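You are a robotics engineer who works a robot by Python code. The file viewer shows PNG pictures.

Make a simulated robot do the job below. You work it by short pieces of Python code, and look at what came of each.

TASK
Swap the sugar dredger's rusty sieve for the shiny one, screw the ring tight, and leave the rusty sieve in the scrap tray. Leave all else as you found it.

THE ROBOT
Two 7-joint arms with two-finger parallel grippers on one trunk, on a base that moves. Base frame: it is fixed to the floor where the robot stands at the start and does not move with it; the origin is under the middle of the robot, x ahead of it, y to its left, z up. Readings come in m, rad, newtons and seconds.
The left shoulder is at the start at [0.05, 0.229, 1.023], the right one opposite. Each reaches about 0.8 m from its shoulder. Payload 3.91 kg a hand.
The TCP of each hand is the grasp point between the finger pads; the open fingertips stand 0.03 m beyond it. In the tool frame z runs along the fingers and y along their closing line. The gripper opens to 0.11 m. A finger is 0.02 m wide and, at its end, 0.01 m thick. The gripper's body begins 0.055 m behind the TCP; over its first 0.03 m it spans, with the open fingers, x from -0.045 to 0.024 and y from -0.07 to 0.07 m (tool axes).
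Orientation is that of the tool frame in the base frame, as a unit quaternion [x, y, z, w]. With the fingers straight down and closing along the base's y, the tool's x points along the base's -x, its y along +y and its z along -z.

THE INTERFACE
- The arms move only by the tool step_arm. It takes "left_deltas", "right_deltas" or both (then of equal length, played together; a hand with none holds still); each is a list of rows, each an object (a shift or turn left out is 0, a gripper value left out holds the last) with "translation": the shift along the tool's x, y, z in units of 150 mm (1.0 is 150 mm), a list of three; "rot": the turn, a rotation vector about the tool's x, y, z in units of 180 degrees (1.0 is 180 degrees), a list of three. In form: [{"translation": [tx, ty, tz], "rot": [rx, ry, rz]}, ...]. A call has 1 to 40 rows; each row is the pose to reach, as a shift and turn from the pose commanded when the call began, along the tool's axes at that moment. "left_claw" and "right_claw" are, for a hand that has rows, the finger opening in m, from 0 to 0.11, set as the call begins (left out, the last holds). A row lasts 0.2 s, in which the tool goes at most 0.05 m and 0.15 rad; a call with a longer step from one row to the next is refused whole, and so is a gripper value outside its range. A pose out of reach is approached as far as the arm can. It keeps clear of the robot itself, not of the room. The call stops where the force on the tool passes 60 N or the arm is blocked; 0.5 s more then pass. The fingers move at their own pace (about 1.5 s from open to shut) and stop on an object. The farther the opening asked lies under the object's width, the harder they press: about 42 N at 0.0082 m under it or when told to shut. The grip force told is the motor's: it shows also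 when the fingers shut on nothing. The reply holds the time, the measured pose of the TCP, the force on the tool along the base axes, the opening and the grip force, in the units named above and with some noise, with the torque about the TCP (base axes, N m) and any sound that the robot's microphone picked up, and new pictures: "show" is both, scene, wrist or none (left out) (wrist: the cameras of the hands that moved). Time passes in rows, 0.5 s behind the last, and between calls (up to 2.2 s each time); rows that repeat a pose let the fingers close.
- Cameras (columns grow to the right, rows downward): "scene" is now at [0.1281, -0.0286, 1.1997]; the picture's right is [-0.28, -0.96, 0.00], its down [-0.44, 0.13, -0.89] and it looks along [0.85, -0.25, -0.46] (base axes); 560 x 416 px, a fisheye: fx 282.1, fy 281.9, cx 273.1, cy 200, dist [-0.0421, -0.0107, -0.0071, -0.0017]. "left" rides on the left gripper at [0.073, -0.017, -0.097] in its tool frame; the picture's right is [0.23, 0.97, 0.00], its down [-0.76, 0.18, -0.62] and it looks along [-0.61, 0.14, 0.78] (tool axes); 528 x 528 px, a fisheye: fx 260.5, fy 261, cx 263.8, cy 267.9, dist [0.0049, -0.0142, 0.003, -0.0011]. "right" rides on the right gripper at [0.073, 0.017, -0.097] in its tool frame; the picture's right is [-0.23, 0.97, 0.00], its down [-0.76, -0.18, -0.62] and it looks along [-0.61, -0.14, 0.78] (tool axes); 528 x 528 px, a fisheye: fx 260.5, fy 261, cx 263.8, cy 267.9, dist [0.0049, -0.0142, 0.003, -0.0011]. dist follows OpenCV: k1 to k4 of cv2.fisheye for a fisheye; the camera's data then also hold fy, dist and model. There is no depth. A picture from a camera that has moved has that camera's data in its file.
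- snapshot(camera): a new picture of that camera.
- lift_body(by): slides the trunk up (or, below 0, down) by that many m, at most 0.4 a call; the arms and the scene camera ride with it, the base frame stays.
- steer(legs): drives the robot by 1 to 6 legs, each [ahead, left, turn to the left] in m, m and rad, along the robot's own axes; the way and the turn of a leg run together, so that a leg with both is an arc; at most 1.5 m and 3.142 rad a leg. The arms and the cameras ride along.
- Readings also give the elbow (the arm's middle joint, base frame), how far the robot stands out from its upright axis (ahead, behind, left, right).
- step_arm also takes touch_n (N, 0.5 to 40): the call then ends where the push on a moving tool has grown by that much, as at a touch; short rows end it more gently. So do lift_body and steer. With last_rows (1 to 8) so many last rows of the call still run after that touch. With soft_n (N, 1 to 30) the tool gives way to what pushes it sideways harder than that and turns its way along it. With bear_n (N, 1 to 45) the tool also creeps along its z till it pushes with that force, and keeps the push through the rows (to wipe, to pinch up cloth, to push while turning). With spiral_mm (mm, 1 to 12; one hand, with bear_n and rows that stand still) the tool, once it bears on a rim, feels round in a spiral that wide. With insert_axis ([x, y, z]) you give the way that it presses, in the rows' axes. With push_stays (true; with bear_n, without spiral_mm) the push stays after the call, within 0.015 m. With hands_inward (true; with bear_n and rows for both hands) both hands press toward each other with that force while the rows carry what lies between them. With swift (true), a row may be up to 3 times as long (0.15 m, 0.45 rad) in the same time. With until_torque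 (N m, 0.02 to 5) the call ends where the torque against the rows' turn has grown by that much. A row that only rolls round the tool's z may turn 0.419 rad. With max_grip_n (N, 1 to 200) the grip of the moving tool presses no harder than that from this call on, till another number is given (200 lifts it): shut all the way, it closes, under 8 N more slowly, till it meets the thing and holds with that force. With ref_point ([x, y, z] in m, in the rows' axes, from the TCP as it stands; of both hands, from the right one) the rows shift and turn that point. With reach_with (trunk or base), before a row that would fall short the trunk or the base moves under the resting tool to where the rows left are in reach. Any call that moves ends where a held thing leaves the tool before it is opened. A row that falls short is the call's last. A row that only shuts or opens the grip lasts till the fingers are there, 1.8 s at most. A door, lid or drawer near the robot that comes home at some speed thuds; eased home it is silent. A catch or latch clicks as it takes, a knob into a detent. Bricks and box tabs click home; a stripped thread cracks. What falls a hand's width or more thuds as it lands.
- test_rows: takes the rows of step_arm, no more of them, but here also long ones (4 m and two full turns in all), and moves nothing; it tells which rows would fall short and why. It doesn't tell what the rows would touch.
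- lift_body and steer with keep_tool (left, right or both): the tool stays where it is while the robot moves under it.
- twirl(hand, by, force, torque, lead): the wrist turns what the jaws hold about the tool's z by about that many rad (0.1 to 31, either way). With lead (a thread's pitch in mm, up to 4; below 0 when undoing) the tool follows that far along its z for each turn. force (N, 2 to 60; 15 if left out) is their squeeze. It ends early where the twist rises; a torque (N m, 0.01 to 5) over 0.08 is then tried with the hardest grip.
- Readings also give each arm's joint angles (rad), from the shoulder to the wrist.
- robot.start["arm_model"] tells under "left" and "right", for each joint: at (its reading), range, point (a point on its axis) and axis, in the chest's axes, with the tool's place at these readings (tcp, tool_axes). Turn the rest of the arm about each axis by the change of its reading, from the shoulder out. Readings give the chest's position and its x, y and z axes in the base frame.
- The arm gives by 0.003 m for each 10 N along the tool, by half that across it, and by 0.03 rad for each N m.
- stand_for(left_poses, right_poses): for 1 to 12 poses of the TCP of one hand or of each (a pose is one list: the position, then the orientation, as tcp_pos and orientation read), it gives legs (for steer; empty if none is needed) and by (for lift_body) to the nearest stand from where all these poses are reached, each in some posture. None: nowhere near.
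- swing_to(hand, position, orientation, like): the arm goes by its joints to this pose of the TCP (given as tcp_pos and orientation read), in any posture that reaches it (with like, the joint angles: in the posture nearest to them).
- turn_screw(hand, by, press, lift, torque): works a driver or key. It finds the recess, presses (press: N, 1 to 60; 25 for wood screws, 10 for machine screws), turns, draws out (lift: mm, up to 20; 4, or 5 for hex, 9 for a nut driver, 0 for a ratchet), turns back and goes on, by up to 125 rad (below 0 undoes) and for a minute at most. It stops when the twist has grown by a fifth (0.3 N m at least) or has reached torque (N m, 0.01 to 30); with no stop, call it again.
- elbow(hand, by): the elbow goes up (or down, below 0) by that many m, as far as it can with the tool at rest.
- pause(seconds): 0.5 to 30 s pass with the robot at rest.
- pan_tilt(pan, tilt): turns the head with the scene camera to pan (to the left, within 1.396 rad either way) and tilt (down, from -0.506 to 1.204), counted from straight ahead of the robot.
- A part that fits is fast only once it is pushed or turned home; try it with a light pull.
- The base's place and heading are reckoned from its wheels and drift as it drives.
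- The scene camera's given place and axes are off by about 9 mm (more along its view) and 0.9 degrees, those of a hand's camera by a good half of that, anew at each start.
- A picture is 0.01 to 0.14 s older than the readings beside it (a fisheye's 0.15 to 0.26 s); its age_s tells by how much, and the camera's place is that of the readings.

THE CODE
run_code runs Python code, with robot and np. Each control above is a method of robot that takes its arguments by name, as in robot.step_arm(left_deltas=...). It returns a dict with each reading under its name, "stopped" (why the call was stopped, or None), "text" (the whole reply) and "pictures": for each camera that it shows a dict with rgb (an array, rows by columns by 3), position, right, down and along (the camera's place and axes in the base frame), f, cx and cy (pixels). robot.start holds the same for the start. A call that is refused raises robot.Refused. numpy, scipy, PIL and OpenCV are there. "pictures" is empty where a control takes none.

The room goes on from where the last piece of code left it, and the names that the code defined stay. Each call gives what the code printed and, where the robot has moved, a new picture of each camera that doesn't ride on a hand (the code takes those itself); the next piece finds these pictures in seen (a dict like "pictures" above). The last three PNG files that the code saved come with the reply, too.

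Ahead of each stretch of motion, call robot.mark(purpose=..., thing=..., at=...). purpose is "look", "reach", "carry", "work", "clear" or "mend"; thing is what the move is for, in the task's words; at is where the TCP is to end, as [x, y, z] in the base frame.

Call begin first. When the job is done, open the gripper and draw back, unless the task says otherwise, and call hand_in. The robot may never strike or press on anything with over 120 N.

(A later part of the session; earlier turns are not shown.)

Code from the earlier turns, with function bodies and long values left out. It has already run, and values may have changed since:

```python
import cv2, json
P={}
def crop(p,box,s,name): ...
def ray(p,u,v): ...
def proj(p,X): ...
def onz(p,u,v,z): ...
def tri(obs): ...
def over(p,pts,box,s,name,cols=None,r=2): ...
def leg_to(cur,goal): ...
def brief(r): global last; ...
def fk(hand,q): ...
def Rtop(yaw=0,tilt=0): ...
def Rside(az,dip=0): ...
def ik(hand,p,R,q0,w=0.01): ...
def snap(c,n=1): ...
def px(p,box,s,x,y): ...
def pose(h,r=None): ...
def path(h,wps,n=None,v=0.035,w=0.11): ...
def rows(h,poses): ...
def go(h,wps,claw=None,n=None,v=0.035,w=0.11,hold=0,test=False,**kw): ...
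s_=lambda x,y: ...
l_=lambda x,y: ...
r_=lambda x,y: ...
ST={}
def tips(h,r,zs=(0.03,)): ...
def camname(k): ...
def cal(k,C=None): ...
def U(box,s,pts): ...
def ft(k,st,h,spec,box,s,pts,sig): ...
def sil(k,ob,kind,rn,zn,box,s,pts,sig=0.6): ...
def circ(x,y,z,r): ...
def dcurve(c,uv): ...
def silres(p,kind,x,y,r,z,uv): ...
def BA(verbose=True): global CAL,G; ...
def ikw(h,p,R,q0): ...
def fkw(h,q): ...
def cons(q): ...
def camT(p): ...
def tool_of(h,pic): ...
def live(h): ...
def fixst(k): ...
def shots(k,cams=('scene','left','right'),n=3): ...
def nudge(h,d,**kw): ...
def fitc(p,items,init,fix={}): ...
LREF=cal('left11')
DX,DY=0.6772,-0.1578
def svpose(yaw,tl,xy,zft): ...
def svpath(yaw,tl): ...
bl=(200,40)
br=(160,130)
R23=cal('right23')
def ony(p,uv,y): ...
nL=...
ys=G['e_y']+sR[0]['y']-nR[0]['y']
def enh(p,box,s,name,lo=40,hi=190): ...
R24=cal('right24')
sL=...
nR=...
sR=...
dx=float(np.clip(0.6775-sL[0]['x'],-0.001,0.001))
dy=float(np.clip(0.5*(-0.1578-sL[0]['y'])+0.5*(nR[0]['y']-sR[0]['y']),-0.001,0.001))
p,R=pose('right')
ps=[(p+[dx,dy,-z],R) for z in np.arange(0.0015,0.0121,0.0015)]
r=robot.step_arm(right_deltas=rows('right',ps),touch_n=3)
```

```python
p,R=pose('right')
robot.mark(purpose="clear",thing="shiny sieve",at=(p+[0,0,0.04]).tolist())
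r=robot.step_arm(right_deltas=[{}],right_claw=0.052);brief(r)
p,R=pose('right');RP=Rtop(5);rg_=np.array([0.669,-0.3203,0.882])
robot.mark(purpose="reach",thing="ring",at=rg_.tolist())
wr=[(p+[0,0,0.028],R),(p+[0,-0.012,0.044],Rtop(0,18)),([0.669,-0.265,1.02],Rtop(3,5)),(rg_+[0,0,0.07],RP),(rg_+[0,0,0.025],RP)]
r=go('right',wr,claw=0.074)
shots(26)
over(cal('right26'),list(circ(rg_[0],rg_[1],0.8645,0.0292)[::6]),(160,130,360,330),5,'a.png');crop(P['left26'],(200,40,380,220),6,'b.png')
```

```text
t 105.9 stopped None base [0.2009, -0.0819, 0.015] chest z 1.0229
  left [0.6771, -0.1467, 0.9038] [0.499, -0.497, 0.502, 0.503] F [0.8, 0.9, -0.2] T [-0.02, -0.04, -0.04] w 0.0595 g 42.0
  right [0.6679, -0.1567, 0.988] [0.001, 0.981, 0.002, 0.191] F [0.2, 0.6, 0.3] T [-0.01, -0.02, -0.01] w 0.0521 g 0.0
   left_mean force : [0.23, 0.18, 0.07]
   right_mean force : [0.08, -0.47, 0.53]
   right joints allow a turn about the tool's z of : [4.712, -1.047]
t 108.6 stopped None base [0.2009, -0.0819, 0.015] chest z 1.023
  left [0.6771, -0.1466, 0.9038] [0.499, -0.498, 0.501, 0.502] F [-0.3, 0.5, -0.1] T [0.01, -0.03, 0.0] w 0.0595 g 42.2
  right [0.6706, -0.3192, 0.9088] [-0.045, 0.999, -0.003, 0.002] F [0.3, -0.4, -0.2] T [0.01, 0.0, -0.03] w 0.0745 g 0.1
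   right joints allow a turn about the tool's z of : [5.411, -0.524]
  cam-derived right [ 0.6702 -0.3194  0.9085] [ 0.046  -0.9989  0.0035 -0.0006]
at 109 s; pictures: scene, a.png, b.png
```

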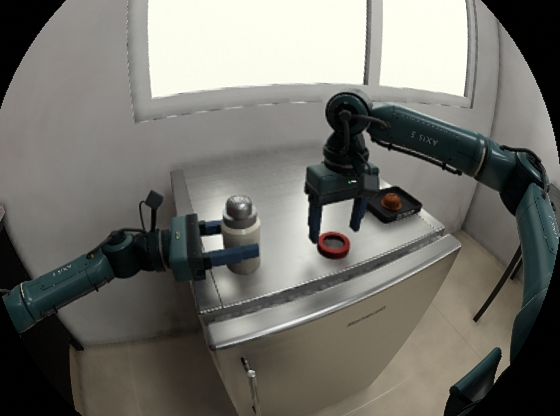

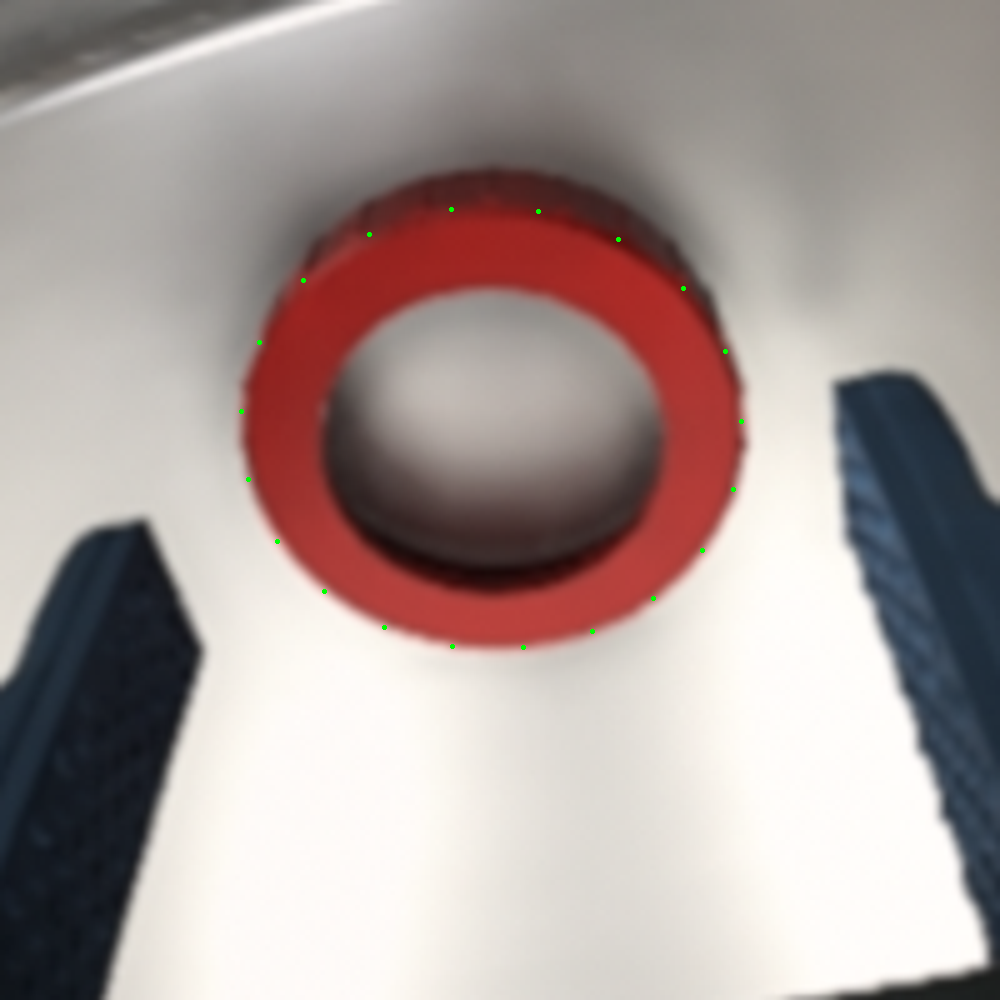

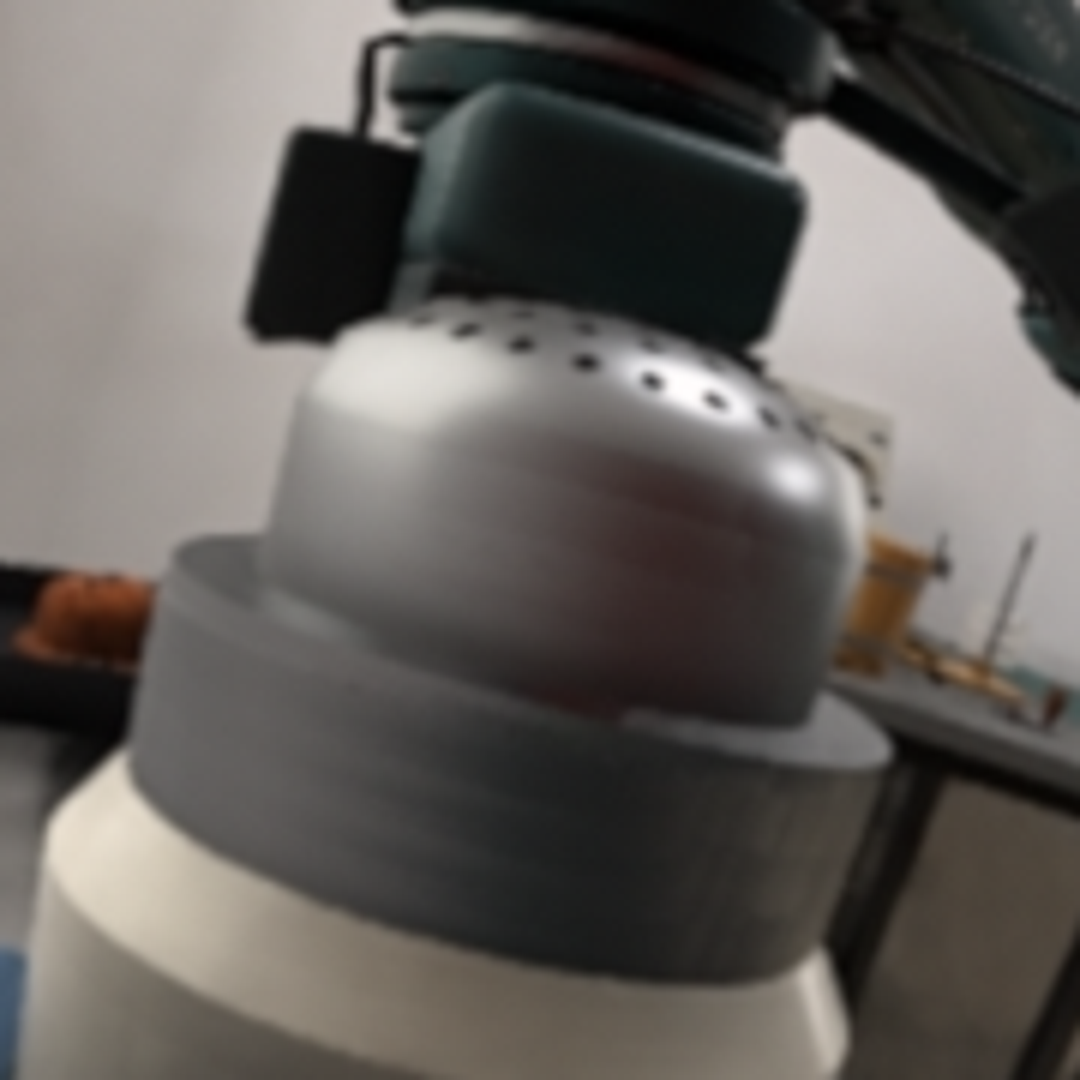

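```python
r=nudge('right',[-0.0006,-0.0004,-0.0252],n=4,claw=0.07)
shots(27,n=2)
crop(P['right27'],(160,130,360,330),5,'a.png');crop(P['right14'],(160,130,360,330),5,'b.png')
```

```text
t 109.7 stopped None base [0.2009, -0.0819, 0.015] chest z 1.023
  left [0.6771, -0.1467, 0.9038] [0.5, -0.497, 0.502, 0.502] F [-0.5, 0.1, 0.1] T [-0.01, 0.02, 0.02] w 0.0595 g 41.7
  right [0.6695, -0.321, 0.8832] [-0.045, 0.999, -0.004, 0.002] F [0.9, -0.9, 0.4] T [0.01, -0.01, 0.02] w 0.0701 g 0.1
   right joints allow a turn about the tool's z of : [5.411, -0.524]
  cam-derived right [ 0.6681 -0.3219  0.8822] [ 0.0452 -0.999   0.0031 -0.0013]
at 110 s; pictures: scene, a.png, b.png
```

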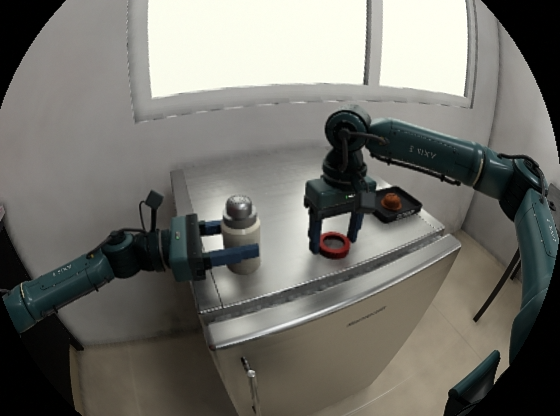

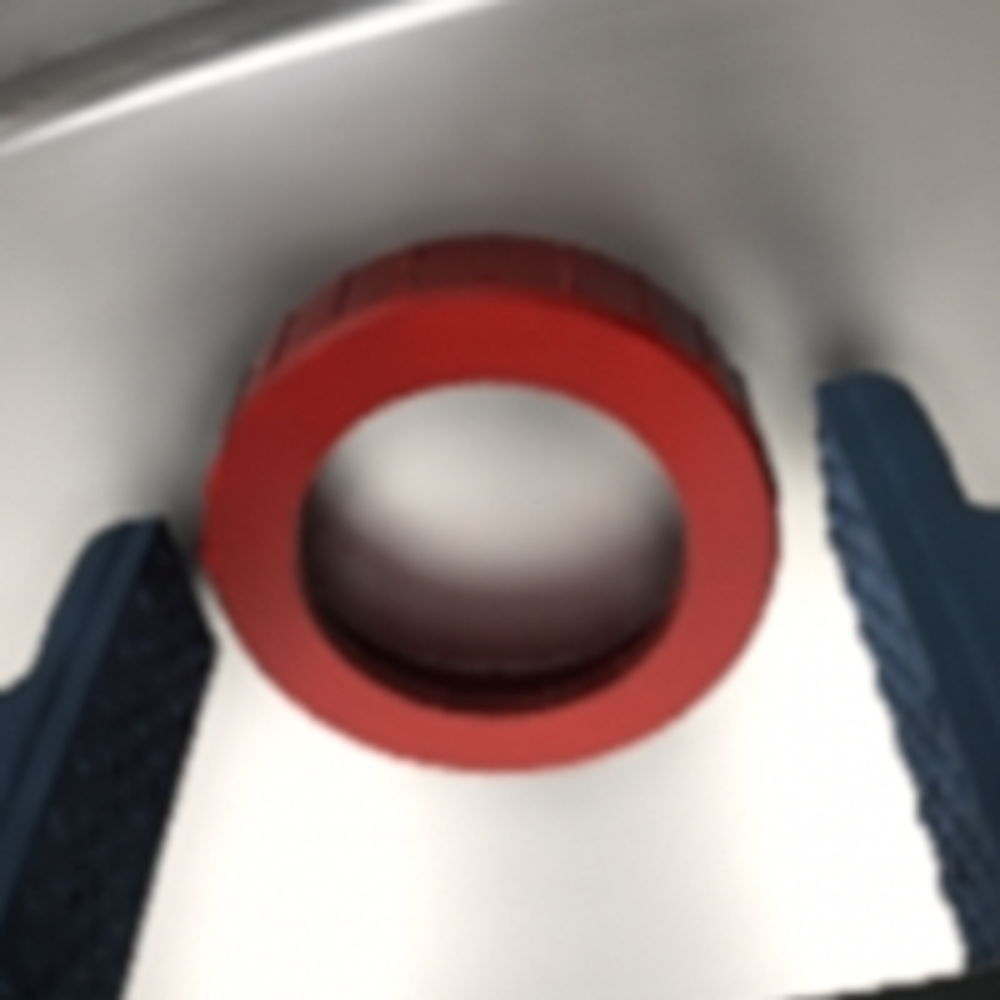

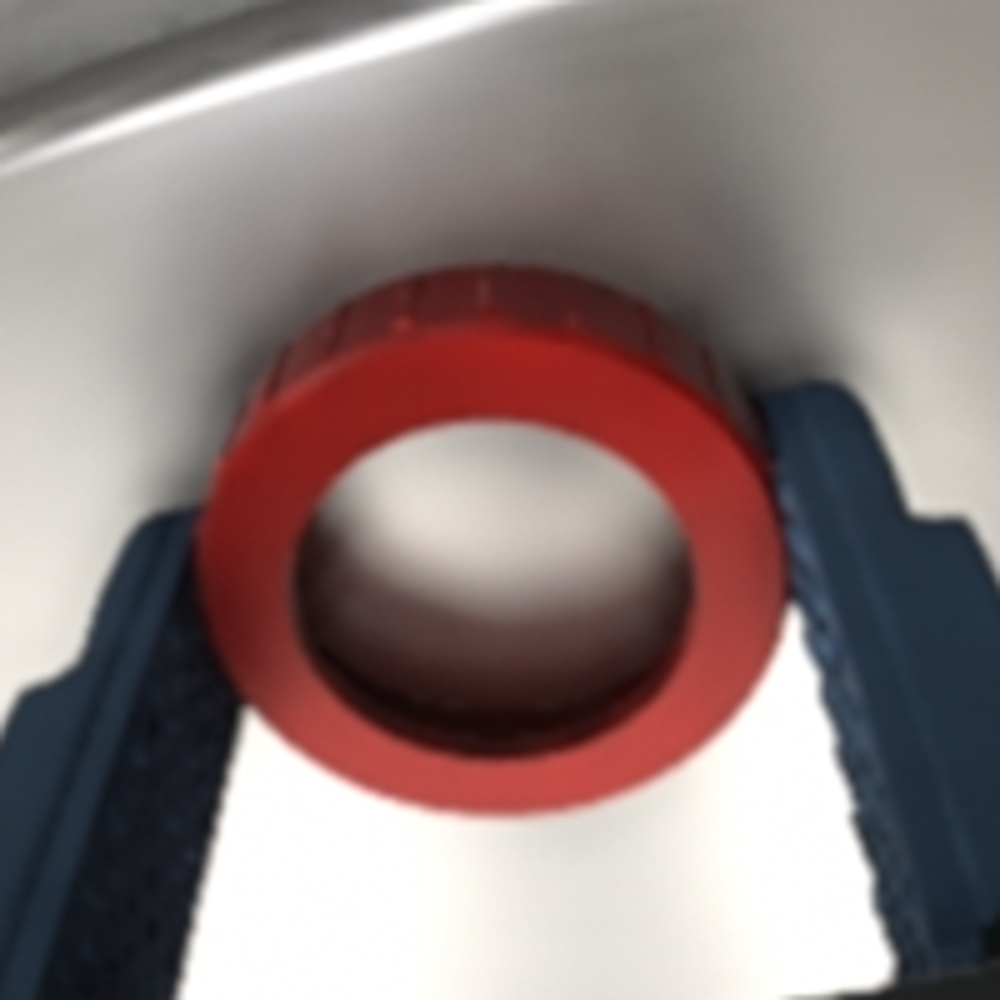

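```python
def holepts(k,c=(259,243)):
    a=P[k]['rgb'].astype(np.float32);red=(a[...,0]-a[...,1])
    from scipy.ndimage import map_coordinates
    inn=[];out=[]
    for t in np.radians(np.arange(0,360,10)):
        rr=np.arange(15,70,0.2);u=c[0]+rr*np.cos(t);v=c[1]+rr*np.sin(t)
        s=map_coordinates(red,[v,u],order=1);g=np.gradient(cv2.GaussianBlur(s[None],(0,0),3)[0])
        i=g[:170].argmax();inn.append((u[i],v[i]))
        if 0.7<t<2.4: j=g.argmin();out.append((u[j],v[j]))
    return np.array(inn),np.array(out)
def ring_in_tool(k):
    inn,out=holepts('right'+str(k));p,R=pose('right',ST[k])
    f,res=fitc(cal('right'+str(k)),[(None,'circ','ri','z',inn),(None,'circ','ro','z',out)],dict(x=p[0],y=p[1],z=p[2]-0.015,ri=0.02),dict(ro=0.0292))
    return R.inv().apply(np.array([f['x'],f['y'],f['z']])-p),f['ri'],res.std()
for k in(13,14,27): print(k,ring_in_tool(k))
```

```text
13 (array([-0.0011,  0.0002,  0.016 ]), 0.0199, 2.9741071904433625)
14 (array([-0.0012, -0.0005,  0.016 ]), 0.0203, 0.28923056717375906)
27 (array([-0.0004, -0.0006,  0.0223]), 0.0204, 0.28859814429217817)
at 110 s; pictures: none, as the robot has not moved
```

```python
shots(27,n=2);print(ring_in_tool(27))
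r=robot.step_arm(right_deltas=[{}],right_claw=0.0,max_grip_n=200);brief(r)
shots(28,n=2);rit=ring_in_tool(28);print(rit)
crop(P['right28'],(160,130,360,330),5,'a.png')
if abs(r['right_gripper_width']-0.0591)<0.0015 and abs(rit[0][0]+0.0006)<0.0015:
    p,R=pose('right');RA=Rtop(35)
    robot.mark(purpose="carry",thing="ring",at=[DX,DY,0.985])
    wr=[(p+[0,0,0.05],R),([0.672,-0.28,1.015],Rtop(18)),([DX,-0.19,1.04],Rtop(32)),([DX,DY,1.025],RA),([DX,DY,1.003],RA)]
    t=robot.test_rows(right_deltas=rows('right',path('right',wr,v=0.03)));print(t['text'])
    if 'every row' in t['text']: r=go('right',wr,v=0.03,hold=1)
    shots(29)
    crop(P['right29'],(160,130,360,330),5,'a.png');crop(P['left29'],(170,20,410,230),5,'b.png');crop(P['scene29'],(195,155,285,245),10,'c.png')
```

```text
cam-derived right [ 0.6681 -0.3219  0.8822] [ 0.0452 -0.999   0.0031 -0.0013]
(array([-0.0004, -0.0006,  0.0223]), 0.0204, 0.2619584360585133)
t 111.0 stopped None base [0.2009, -0.0819, 0.015] chest z 1.023
  left [0.6771, -0.1467, 0.9038] [0.499, -0.498, 0.501, 0.502] F [0.5, 0.1, 0.3] T [0.0, 0.0, 0.01] w 0.0595 g 41.1
  right [0.6689, -0.3211, 0.8825] [-0.045, 0.999, -0.004, 0.002] F [-0.8, -0.4, 0.8] T [0.03, -0.02, 0.0] w 0.0591 g 41.5
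   left_mean force : [-0.04, -0.1, -0.05]
   right_mean force : [0.04, 0.12, 0.36]
   right joints allow a turn about the tool's z of : [5.411, -0.524]
  cam-derived right [ 0.6692 -0.322   0.8826] [ 0.0458 -0.9989  0.0044 -0.0021]
(array([-0.0014, -0.0006,  0.0196]), 0.0204, 0.21746008573733455)
every row is in reach
t 114.1 stopped None base [0.2009, -0.0819, 0.015] chest z 1.0231
  left [0.6771, -0.1467, 0.9038] [0.499, -0.498, 0.501, 0.502] F [-0.4, 0.3, 0.1] T [-0.01, -0.02, -0.01] w 0.0595 g 42.1
  right [0.6764, -0.1584, 1.0036] [-0.3, 0.954, 0.002, -0.002] F [0.2, 0.4, -0.4] T [0.01, 0.02, 0.0] w 0.0591 g 42.3
   right joints allow a turn about the tool's z of : [6.109, -0.349]
  cam-derived right [ 0.677  -0.1579  1.0034] [ 0.3011 -0.9536 -0.0021  0.0017]
at 114 s; pictures: scene, a.png, b.png, c.png
```

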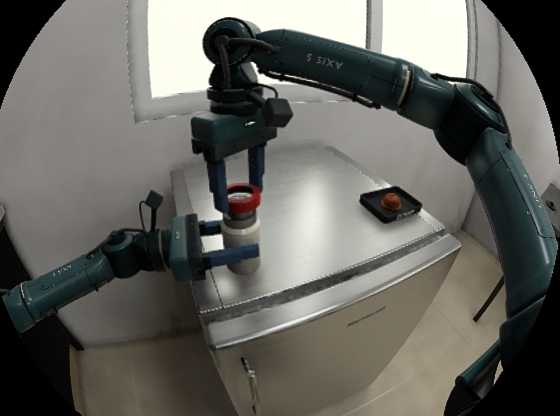

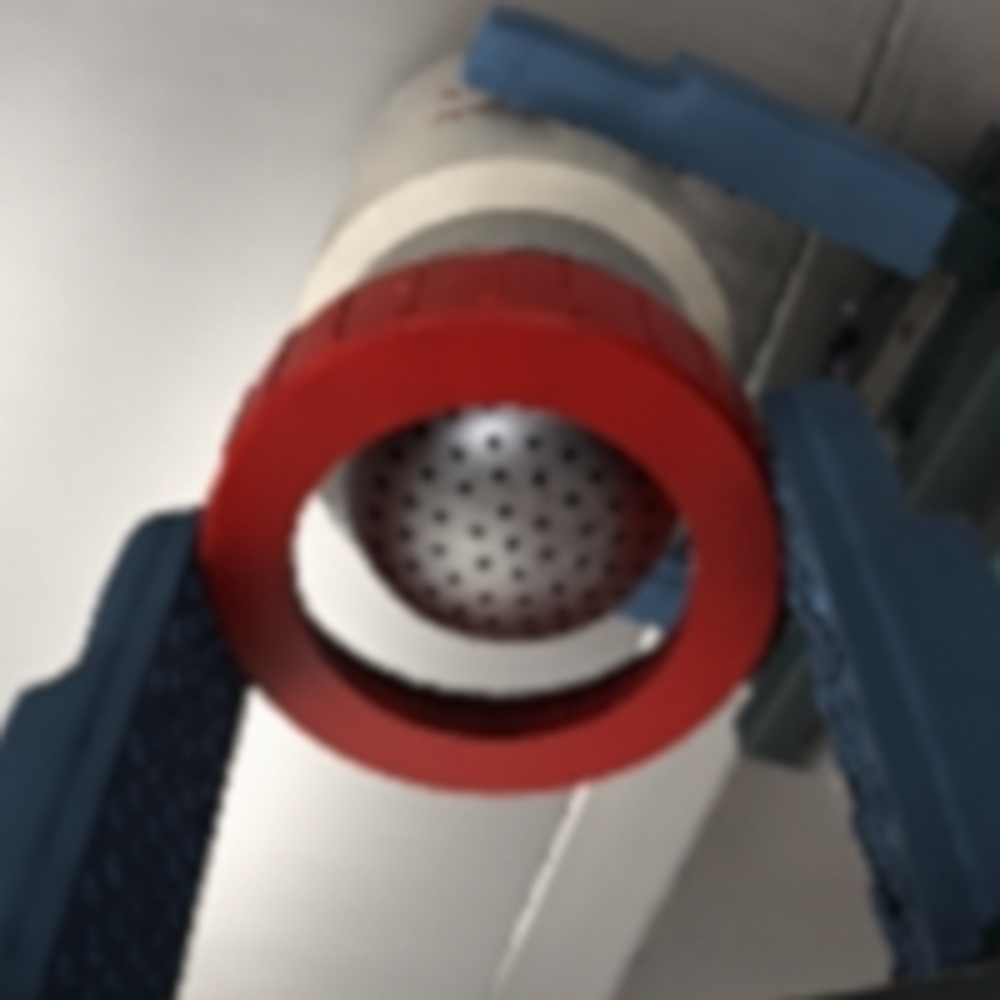

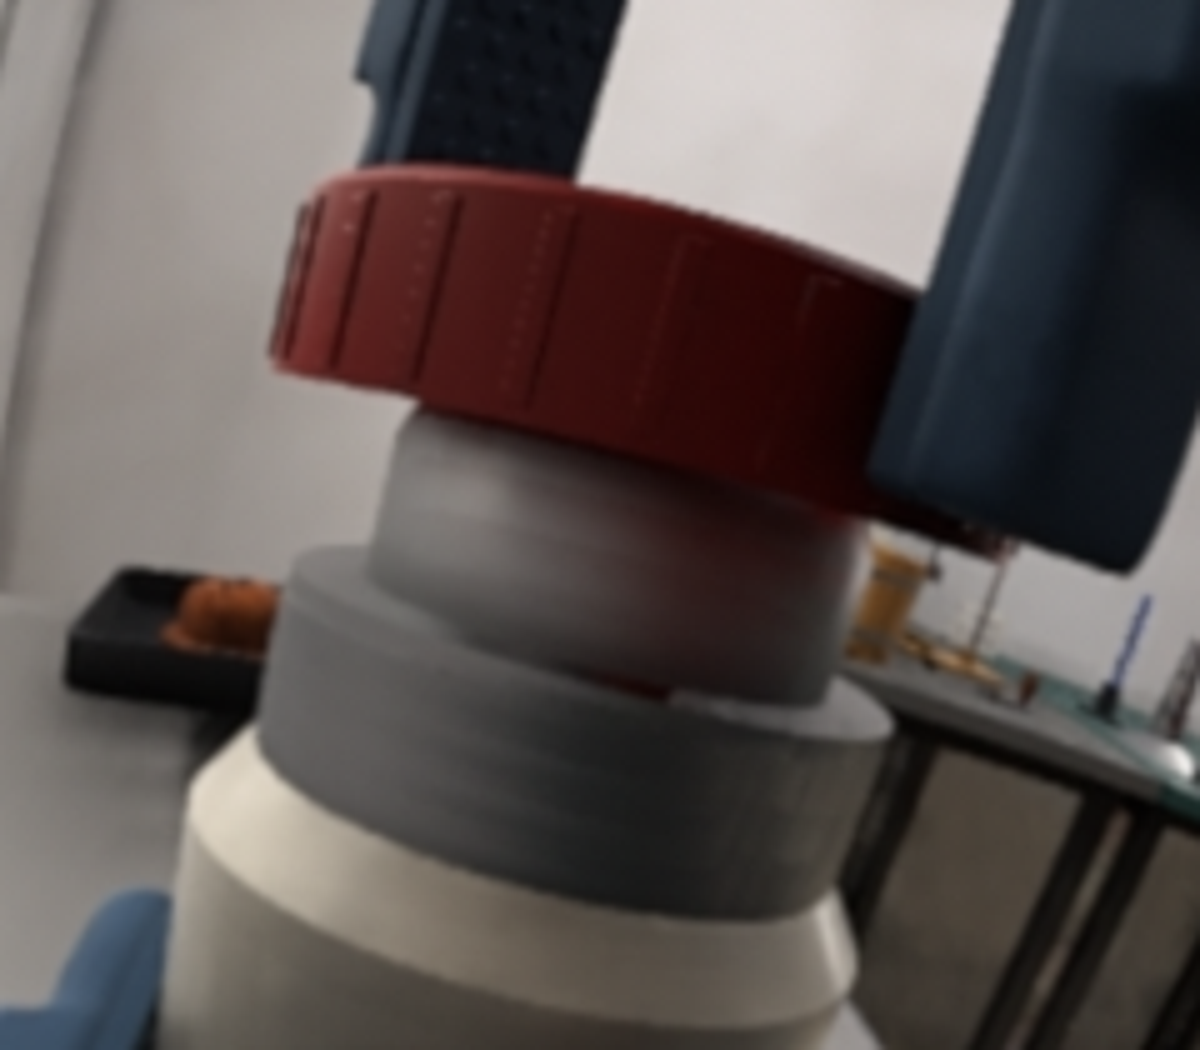

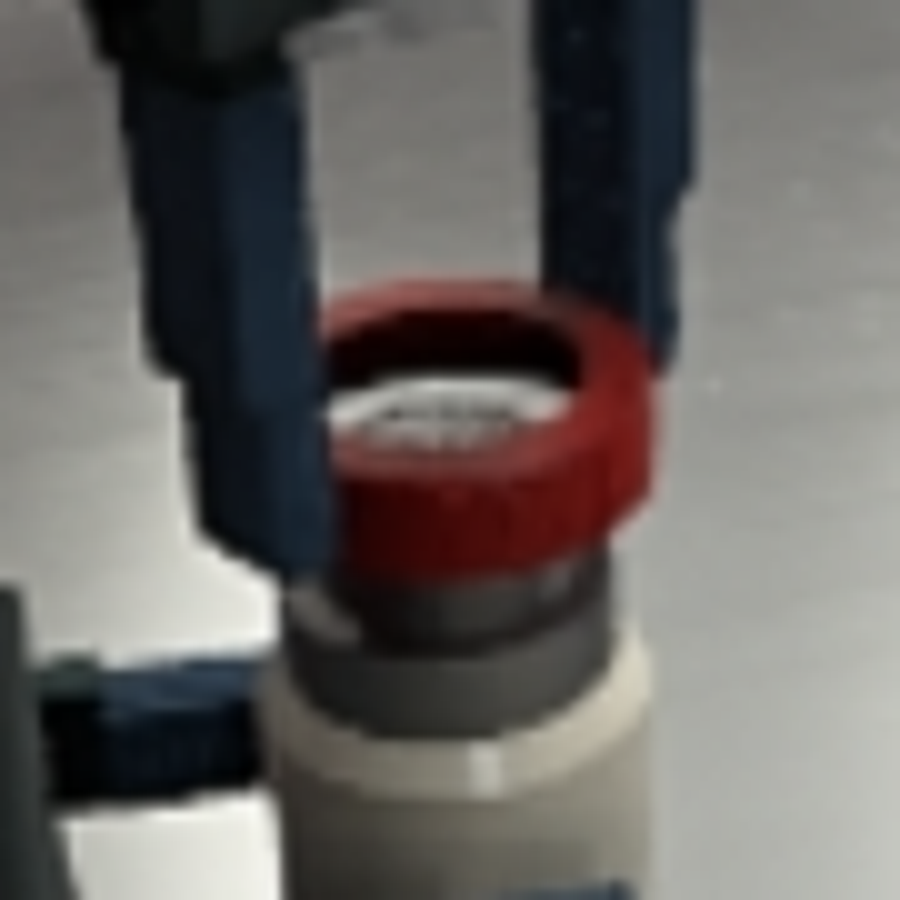

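```python
b2=(170,20)
print('L',fitc(LREF,[(None,'side','rr',None,U(b2,5,[(272,345),(286,275),(300,210),(1018,545)]))],dict(x=DX,y=DY),dict(rr=G['rr'])))
print('L ref',fitc(LREF,[(None,'side','rr',None,U((160,0),4,[(213,575),(786,730)]))],dict(x=DX,y=DY),dict(rr=G['rr'])))
print([ony(LREF,uv,DY) for uv in U(b2,5,[(275,369),(1005,560)])])
S29=cal('scene29');b3=(195,155)
print('S ring',fitc(S29,[(None,'side','rr',None,U(b3,10,[(657,420),(656,480)]))],dict(y=DY),dict(rr=G['rr'],x=0.6775)))
print('S ref',fitc(S29,[(None,'side','rr',None,U((195,170),10,[(653,430)]))],dict(y=DY),dict(rr=G['rr'],x=0.6775)))
print('S neck',fitc(S29,[(None,'side','rr',None,U(b3,10,[(280,620),(611,600)]))],dict(y=DY),dict(rr=.025,x=0.6775)))
p,R=pose('right',ST[29]);print('R ring',p+R.apply(rit[0]))
print('R body',fitc(cal('right29'),[(None,'circ','rn','znb',U(br,5,[(370,268),(440,220),(520,207),(600,226),(660,275)])),(None,'circ','rb','zs',U(br,5,[(320,270),(400,190),(510,157),(620,182),(700,258)]))],dict(x=DX,y=DY),dict(rn=.025,znb=.9412,rb=.0298,zs=.9349)))
```

```text
L ({'x': 0.6777, 'y': -0.1579}, array([-0.3,  0. ,  0.2, -0. ]))
L ref ({'x': 0.6775, 'y': -0.1558}, array([-0.,  0.]))
[array([ 0.7067, -0.1578,  0.9707]), array([ 0.6464, -0.1578,  0.9715])]
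S ring ({'y': -0.1593}, array([ 0.1, -0.1]))
S ref ({'y': -0.1584}, array([0.]))
S neck ({'y': -0.1567}, array([-0.2, -0.2]))
R ring [ 0.6784 -0.1575  0.9837]
R body ({'x': 0.6768, 'y': -0.1557}, array([-0.1,  0.6,  0.7,  0.4, -0.7, -1.1, -0.6,  0.3,  0.2, -1. ]))
at 114 s; pictures: none, as the robot has not moved
```

```python
p,R=pose('right')
ps=[(p+[-0.0003,0.0011,-z],R) for z in [0.003,0.007,0.011,0.014,0.016,0.018,0.0195,0.021,0.0225,0.024,0.0255,0.027]]
r=robot.step_arm(right_deltas=rows('right',ps),touch_n=4);brief(r)
shots(30)
crop(P['right30'],(160,130,360,330),5,'a.png');crop(P['left30'],(160,0,420,260),4,'b.png');crop(P['scene30'],(195,155,285,245),10,'c.png')
```

```text
t 116.7 stopped stopped in row 10 (right hand): the force on the tool changed by as much as was asked; the commanded pose now lies on the row's line, as far along as the tool got base [0.2009, -0.0819, 0.015] chest z 1.023
  left [0.6769, -0.1465, 0.9039] [0.499, -0.497, 0.503, 0.501] F [0.2, 0.7, -0.1] T [-0.11, -0.07, 0.03] w 0.0595 g 41.7
  right [0.6762, -0.1567, 0.9827] [-0.299, 0.954, 0.001, 0.001] F [0.5, -0.9, -0.5] T [-0.02, -0.04, 0.03] w 0.0591 g 41.6
   right joints allow a turn about the tool's z of : [6.109, -0.349]
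   stopped in row 10 (right hand) : the force on the tool changed by as much as was asked; the commanded pose now lies on the row's line, as far along as the tool got
  cam-derived right [ 0.6762 -0.1559  0.9831] [ 0.3002 -0.9539  0.0002 -0.0006]
at 117 s; pictures: scene, a.png, b.png, c.png
```

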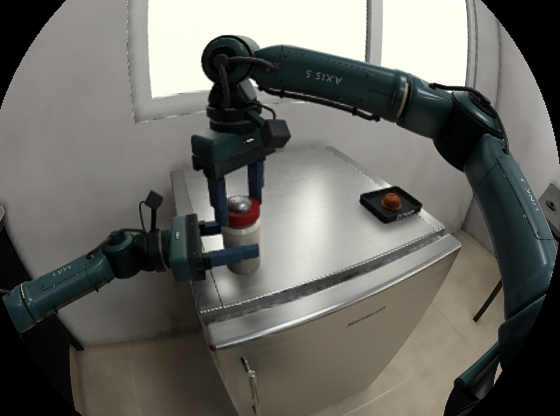

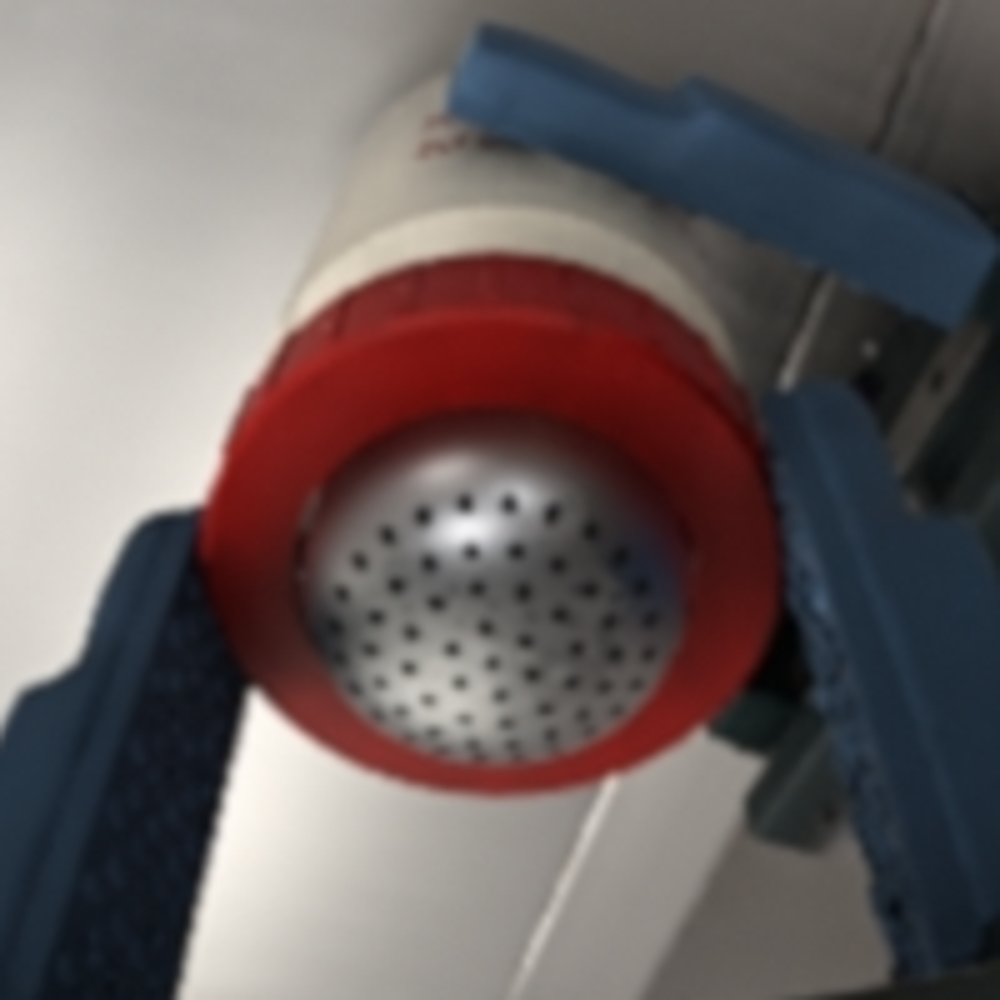

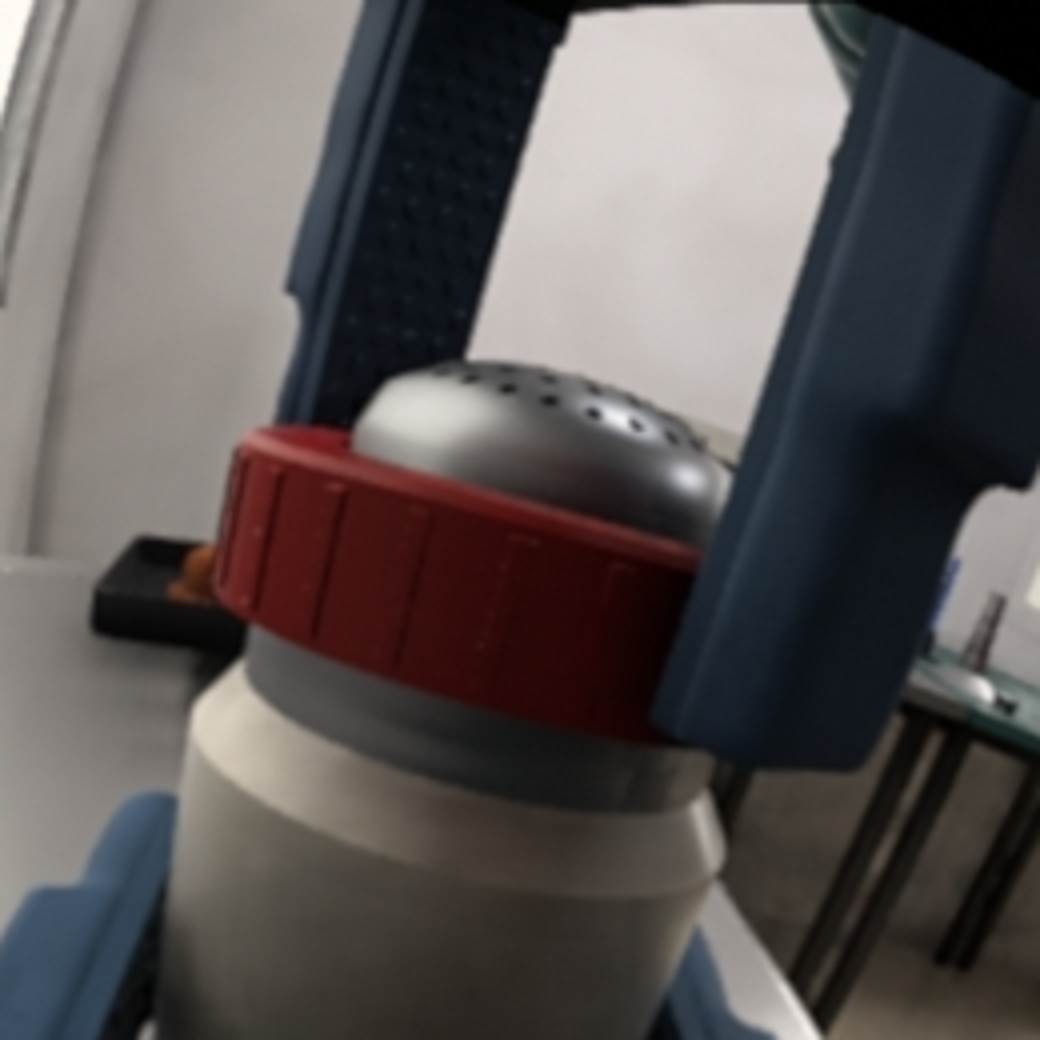

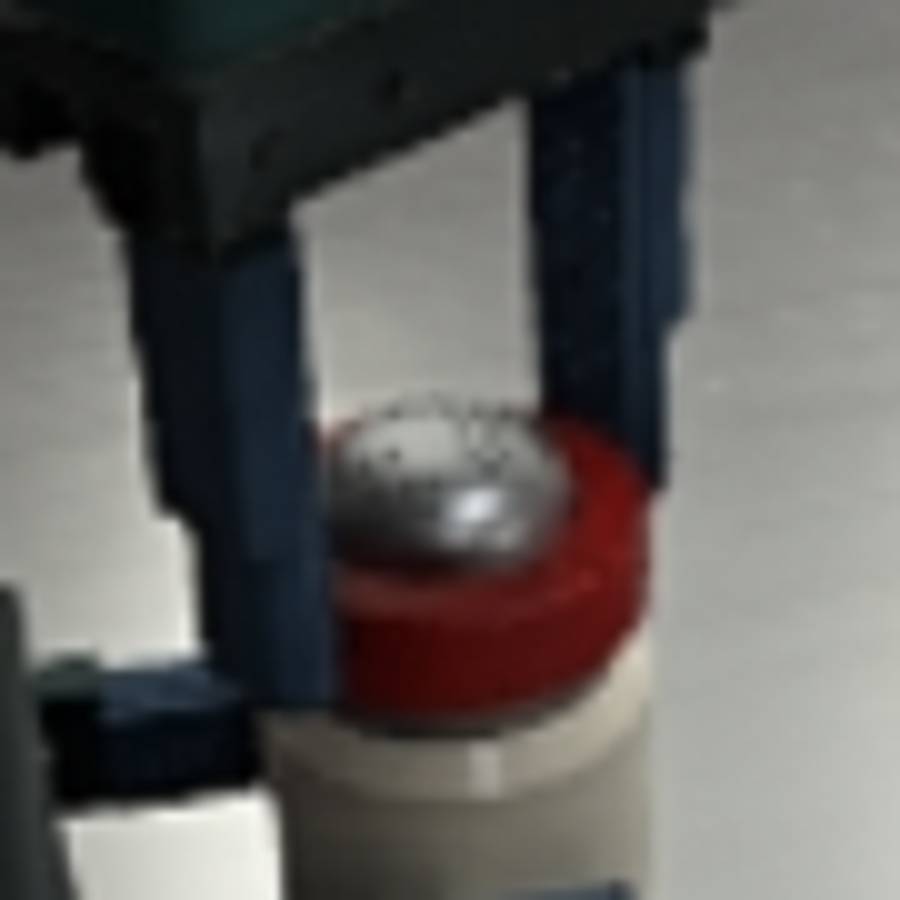

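```python
def ring_zb(k):
    from scipy.ndimage import map_coordinates
    a=P['left'+str(k)]['rgb'].astype(np.float32);red=(a[...,0]-a[...,1])/(a.sum(2)+15)
    zs=np.arange(0.938,0.962,0.00005);out=[]
    for t in np.radians([45,60,75,90,105,120]):
        X=np.stack([np.full_like(zs,G['e_x']+G['rr']*np.cos(t)),np.full_like(zs,G['e_y']+G['rr']*np.sin(t)),zs],1)
        uv=proj(LREF,X);s=map_coordinates(red,[uv[:,1],uv[:,0]],order=1);g=np.gradient(cv2.GaussianBlur(s[None],(0,0),6)[0])
        out.append(zs[g.argmax()])
    return np.array(out)
for k in(11,13,30): print(k,ring_zb(k))
def roll(total,step=0.3,**kw):
    n=int(np.ceil(abs(total)/step))
    rw=[dict(rot=[0,0,total*(i+1)/n/np.pi]) for i in range(n)]
    r=robot.step_arm(right_deltas=rw,**kw);brief(r);return r
def yaw(): 
    x=pose('right')[1].apply([-1,0,0]);return np.degrees(np.arctan2(x[1],x[0]))
robot.mark(purpose="work",thing="ring",at=[DX,DY,0.976])
print(yaw())
r=roll(2.8,step=0.28,bear_n=5,until_torque=0.35);print(yaw())
shots(31);print(ring_zb(31))
crop(P['left31'],(160,0,420,260),4,'b.png')
```

```text
11 [0.9441 0.9438 0.9435 0.9435 0.9434 0.9439]
13 [0.9558 0.9553 0.9553 0.9552 0.9488 0.9608]
30 [0.9501 0.95   0.9499 0.9498 0.95   0.9445]
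34.80368169652594
t 119.2 stopped None base [0.2009, -0.0819, 0.015] chest z 1.023
  left [0.6768, -0.1463, 0.9038] [0.498, -0.498, 0.502, 0.502] F [1.3, 1.8, 0.4] T [-0.09, 0.0, -0.04] w 0.0595 g 41.7
  right [0.6757, -0.1566, 0.9813] [0.889, 0.458, 0.0, -0.003] F [-0.8, -0.4, 3.7] T [0.03, 0.06, 0.06] w 0.0591 g 42.1
   right joints allow a turn about the tool's z of : [3.316, -3.142]
-125.48667628488666
  cam-derived right [ 0.6772 -0.1562  0.9803] [-0.8892 -0.4575 -0.0005  0.0039]
[0.9487 0.9487 0.9486 0.9485 0.9487 0.9489]
at 119 s; pictures: scene, b.png
```

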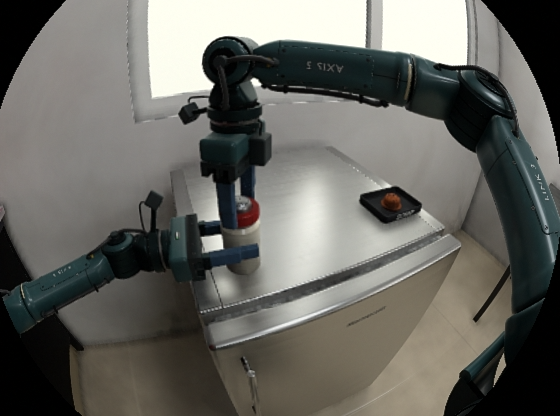

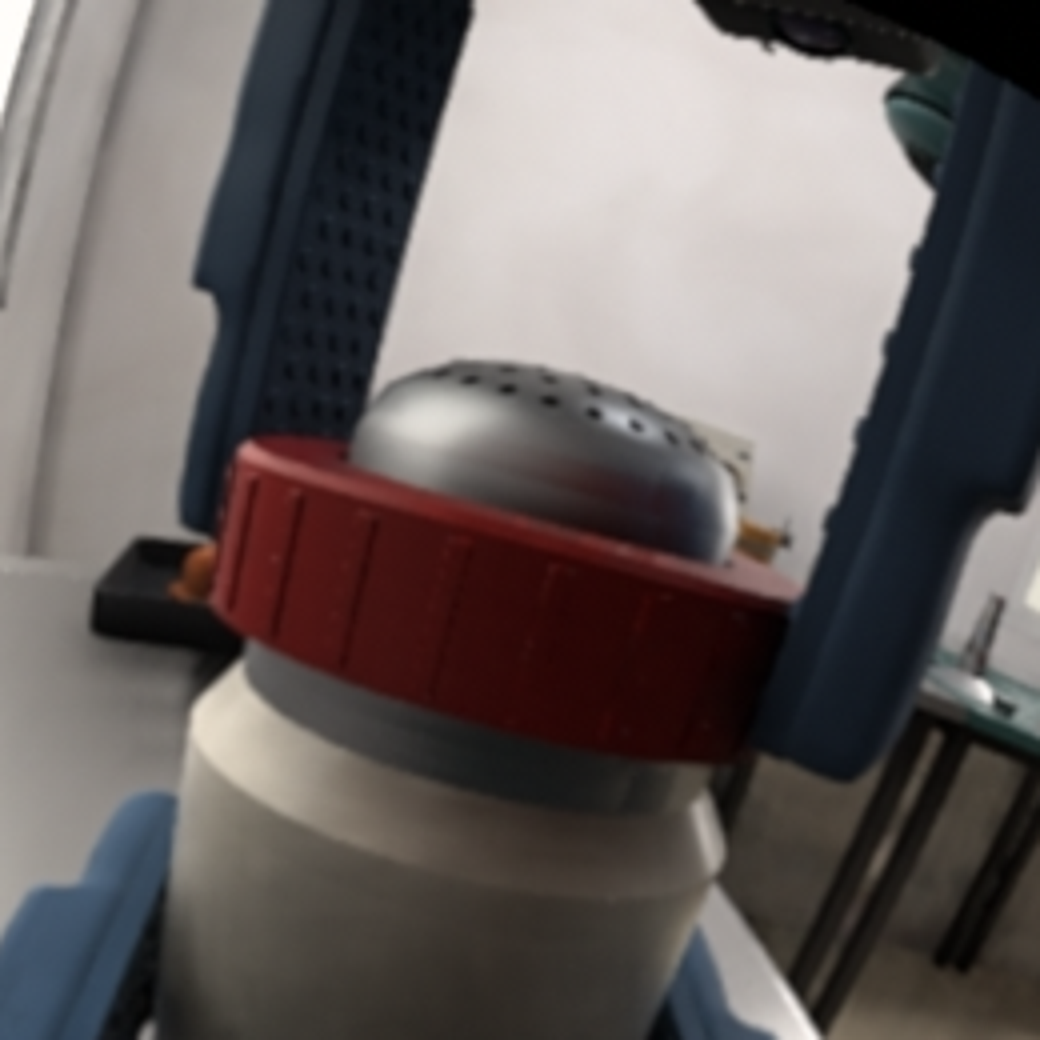

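```python
def srows(total,step=0.38,lead=0.003):
    n=int(np.ceil(abs(total)/step))
    return [dict(rot=[0,0,total*(i+1)/n/np.pi],translation=[0,0,lead*total*(i+1)/n/2/np.pi/0.15]) for i in range(n)]
t=robot.test_rows(right_deltas=srows(2.5));print(t['text'])
if 'every row' in t['text']:
    r=robot.step_arm(right_deltas=srows(2.5),until_torque=0.35);brief(r);print(yaw())
    if not r['stopped']:
        r=robot.step_arm(right_deltas=[{}],right_claw=0.069)
        r=robot.step_arm(right_deltas=srows(-5.2,0.41,0));brief(r);print(yaw())
        shots(32,('left',));print(ring_zb(32))
        r=robot.step_arm(right_deltas=[{}],right_claw=0.0);brief(r)
        r=robot.step_arm(right_deltas=srows(5.2),until_torque=0.35);brief(r);print(yaw())
shots(33);print(ring_zb(33))
crop(P['left33'],(160,0,420,260),4,'b.png')
```

```text
every row is in reach
t 121.1 stopped None base [0.2009, -0.0819, 0.015] chest z 1.0226
  left [0.6769, -0.1464, 0.904] [0.499, -0.499, 0.499, 0.502] F [1.3, -0.1, 0.9] T [-0.04, 0.08, 0.0] w 0.0595 g 42.0
  right [0.6766, -0.1576, 0.9802] [0.714, -0.7, -0.002, -0.002] F [-0.6, -1.0, 2.8] T [-0.04, -0.06, 0.02] w 0.0591 g 41.8
   right joints allow a turn about the tool's z of : [0.698, -5.585]
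91.13454189730976
t 125.3 stopped None base [0.2009, -0.0819, 0.015] chest z 1.0228
  left [0.6769, -0.1465, 0.9039] [0.499, -0.498, 0.501, 0.502] F [-0.8, -0.5, -0.6] T [-0.05, -0.05, 0.01] w 0.0595 g 41.5
  right [0.6771, -0.156, 0.978] [-0.254, 0.967, 0.003, -0.002] F [0.4, 0.3, -0.1] T [0.01, -0.01, -0.01] w 0.0692 g 0.1
   right joints allow a turn about the tool's z of : [5.934, -0.524]
29.435080479955012
[0.9474 0.9474 0.9473 0.9471 0.9473 0.9613]
t 126.3 stopped None base [0.2009, -0.0819, 0.015] chest z 1.0228
  left [0.6769, -0.1464, 0.9039] [0.499, -0.498, 0.501, 0.502] F [-0.3, 0.8, 0.5] T [-0.03, -0.01, -0.04] w 0.0595 g 41.5
  right [0.6773, -0.1562, 0.978] [-0.254, 0.967, 0.003, -0.002] F [0.2, 0.0, -0.6] T [-0.01, 0.02, 0.02] w 0.0591 g 41.7
   left_mean force : [-0.49, 0.26, -0.12]
   right_mean force : [0.22, -0.17, 0.17]
   right joints allow a turn about the tool's z of : [5.934, -0.524]
t 129.6 stopped None base [0.201, -0.0819, 0.015] chest z 1.0232
  left [0.6763, -0.1463, 0.9048] [0.498, -0.498, 0.501, 0.502] F [-0.6, 1.8, -0.2] T [-0.08, -0.09, -0.05] w 0.0595 g 42.1
  right [0.6773, -0.1559, 0.9752] [0.715, -0.699, -0.004, 0.001] F [0.0, -1.6, 0.5] T [-0.03, 0.04, 0.01] w 0.0591 g 42.1
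   right joints allow a turn about the tool's z of : [0.698, -5.585]
91.29572623495345
  cam-derived right [ 0.6768 -0.1563  0.975 ] [ 0.7159 -0.6982 -0.0021  0.0017]
[0.9449 0.9448 0.9447 0.9445 0.9446 0.9449]
at 130 s; pictures: scene, b.png
```

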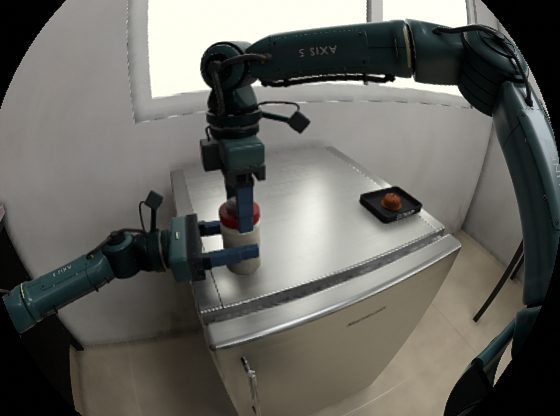

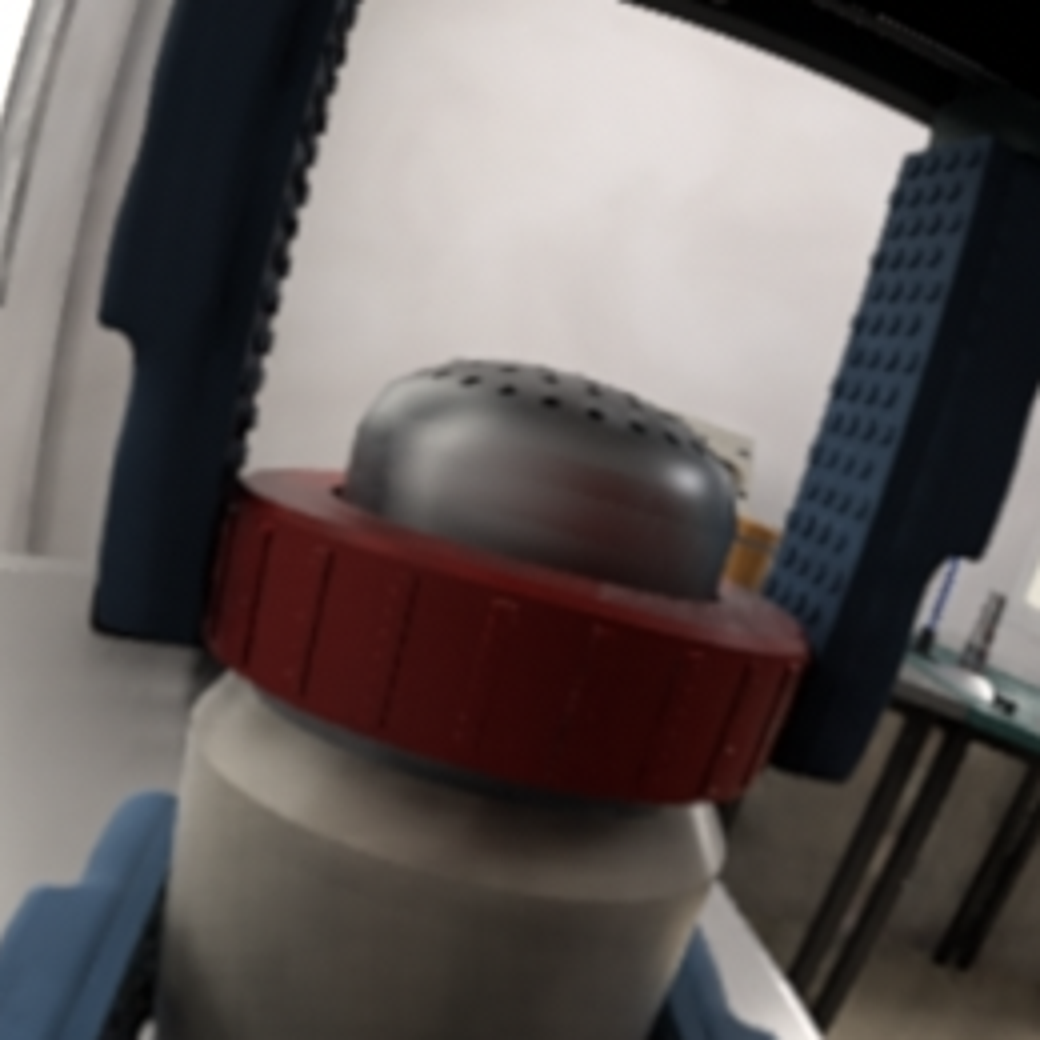

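```python
r=robot.step_arm(right_deltas=[{}],right_claw=0.069)
rw=srows(-3.2,0.41,0)
d=(pose('right')[1].inv().apply([0,-0.0006,0])/0.15).tolist()
for x in rw: x['translation']=d
r=robot.step_arm(right_deltas=rw)
r=robot.step_arm(right_deltas=[{}],right_claw=0.0);brief(r);y0=yaw();print(y0)
A=np.r_[0.35,0.7,1.0,1.25,1.45,np.arange(1.6,3.2,0.09)]
def arows(A): return [dict(rot=[0,0,float(a/np.pi)],translation=[0,0,float(0.003*a/2/np.pi/0.15)]) for a in A]
r=robot.step_arm(right_deltas=arows(A),until_torque=0.5);brief(r);print(yaw(),np.radians((y0-yaw())%360))
shots(34);print(ring_zb(34),ring_zb(11))
crop(P['left34'],(160,0,420,260),4,'b.png')
```

```text
t 133.1 stopped None base [0.2009, -0.0819, 0.015] chest z 1.0227
  left [0.6765, -0.1469, 0.9044] [0.499, -0.498, 0.501, 0.502] F [-0.1, 0.0, -0.6] T [0.05, -0.03, 0.03] w 0.0595 g 41.4
  right [0.6772, -0.1562, 0.9753] [0.678, 0.735, 0.002, 0.0] F [0.5, 0.0, 0.2] T [-0.06, 0.01, -0.05] w 0.0586 g 41.3
   left_mean force : [-0.21, -0.27, -0.01]
   right_mean force : [0.22, 0.38, 0.02]
   right joints allow a turn about the tool's z of : [4.014, -2.443]
-85.37968709924466
t 136.5 stopped stopped in row 15 (right hand): the torque grew by the amount asked; the commanded pose is now the measured one base [0.2009, -0.0819, 0.015] chest z 1.0222
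  left [0.6767, -0.147, 0.9044] [0.498, -0.5, 0.5, 0.503] F [-1.2, -0.3, 0.6] T [-0.03, -0.03, 0.33] w 0.0595 g 41.2
  right [0.6767, -0.1563, 0.9736] [0.955, -0.297, 0.0, 0.0] F [1.2, 1.3, 0.3] T [0.03, -0.01, -0.33] w 0.0586 g 40.8
   right joints allow a turn about the tool's z of : [1.745, -4.712]
   stopped in row 15 (right hand) : the torque grew by the amount asked; the commanded pose is now the measured one
145.44915944827008 2.2544619263447085
  cam-derived right [ 0.6762 -0.157   0.9735] [ 0.9551 -0.2962 -0.0002 -0.0002]
[0.9574 0.9449 0.9437 0.9436 0.9434 0.9439] [0.9441 0.9438 0.9435 0.9435 0.9434 0.9439]
at 137 s; pictures: scene, b.png
```

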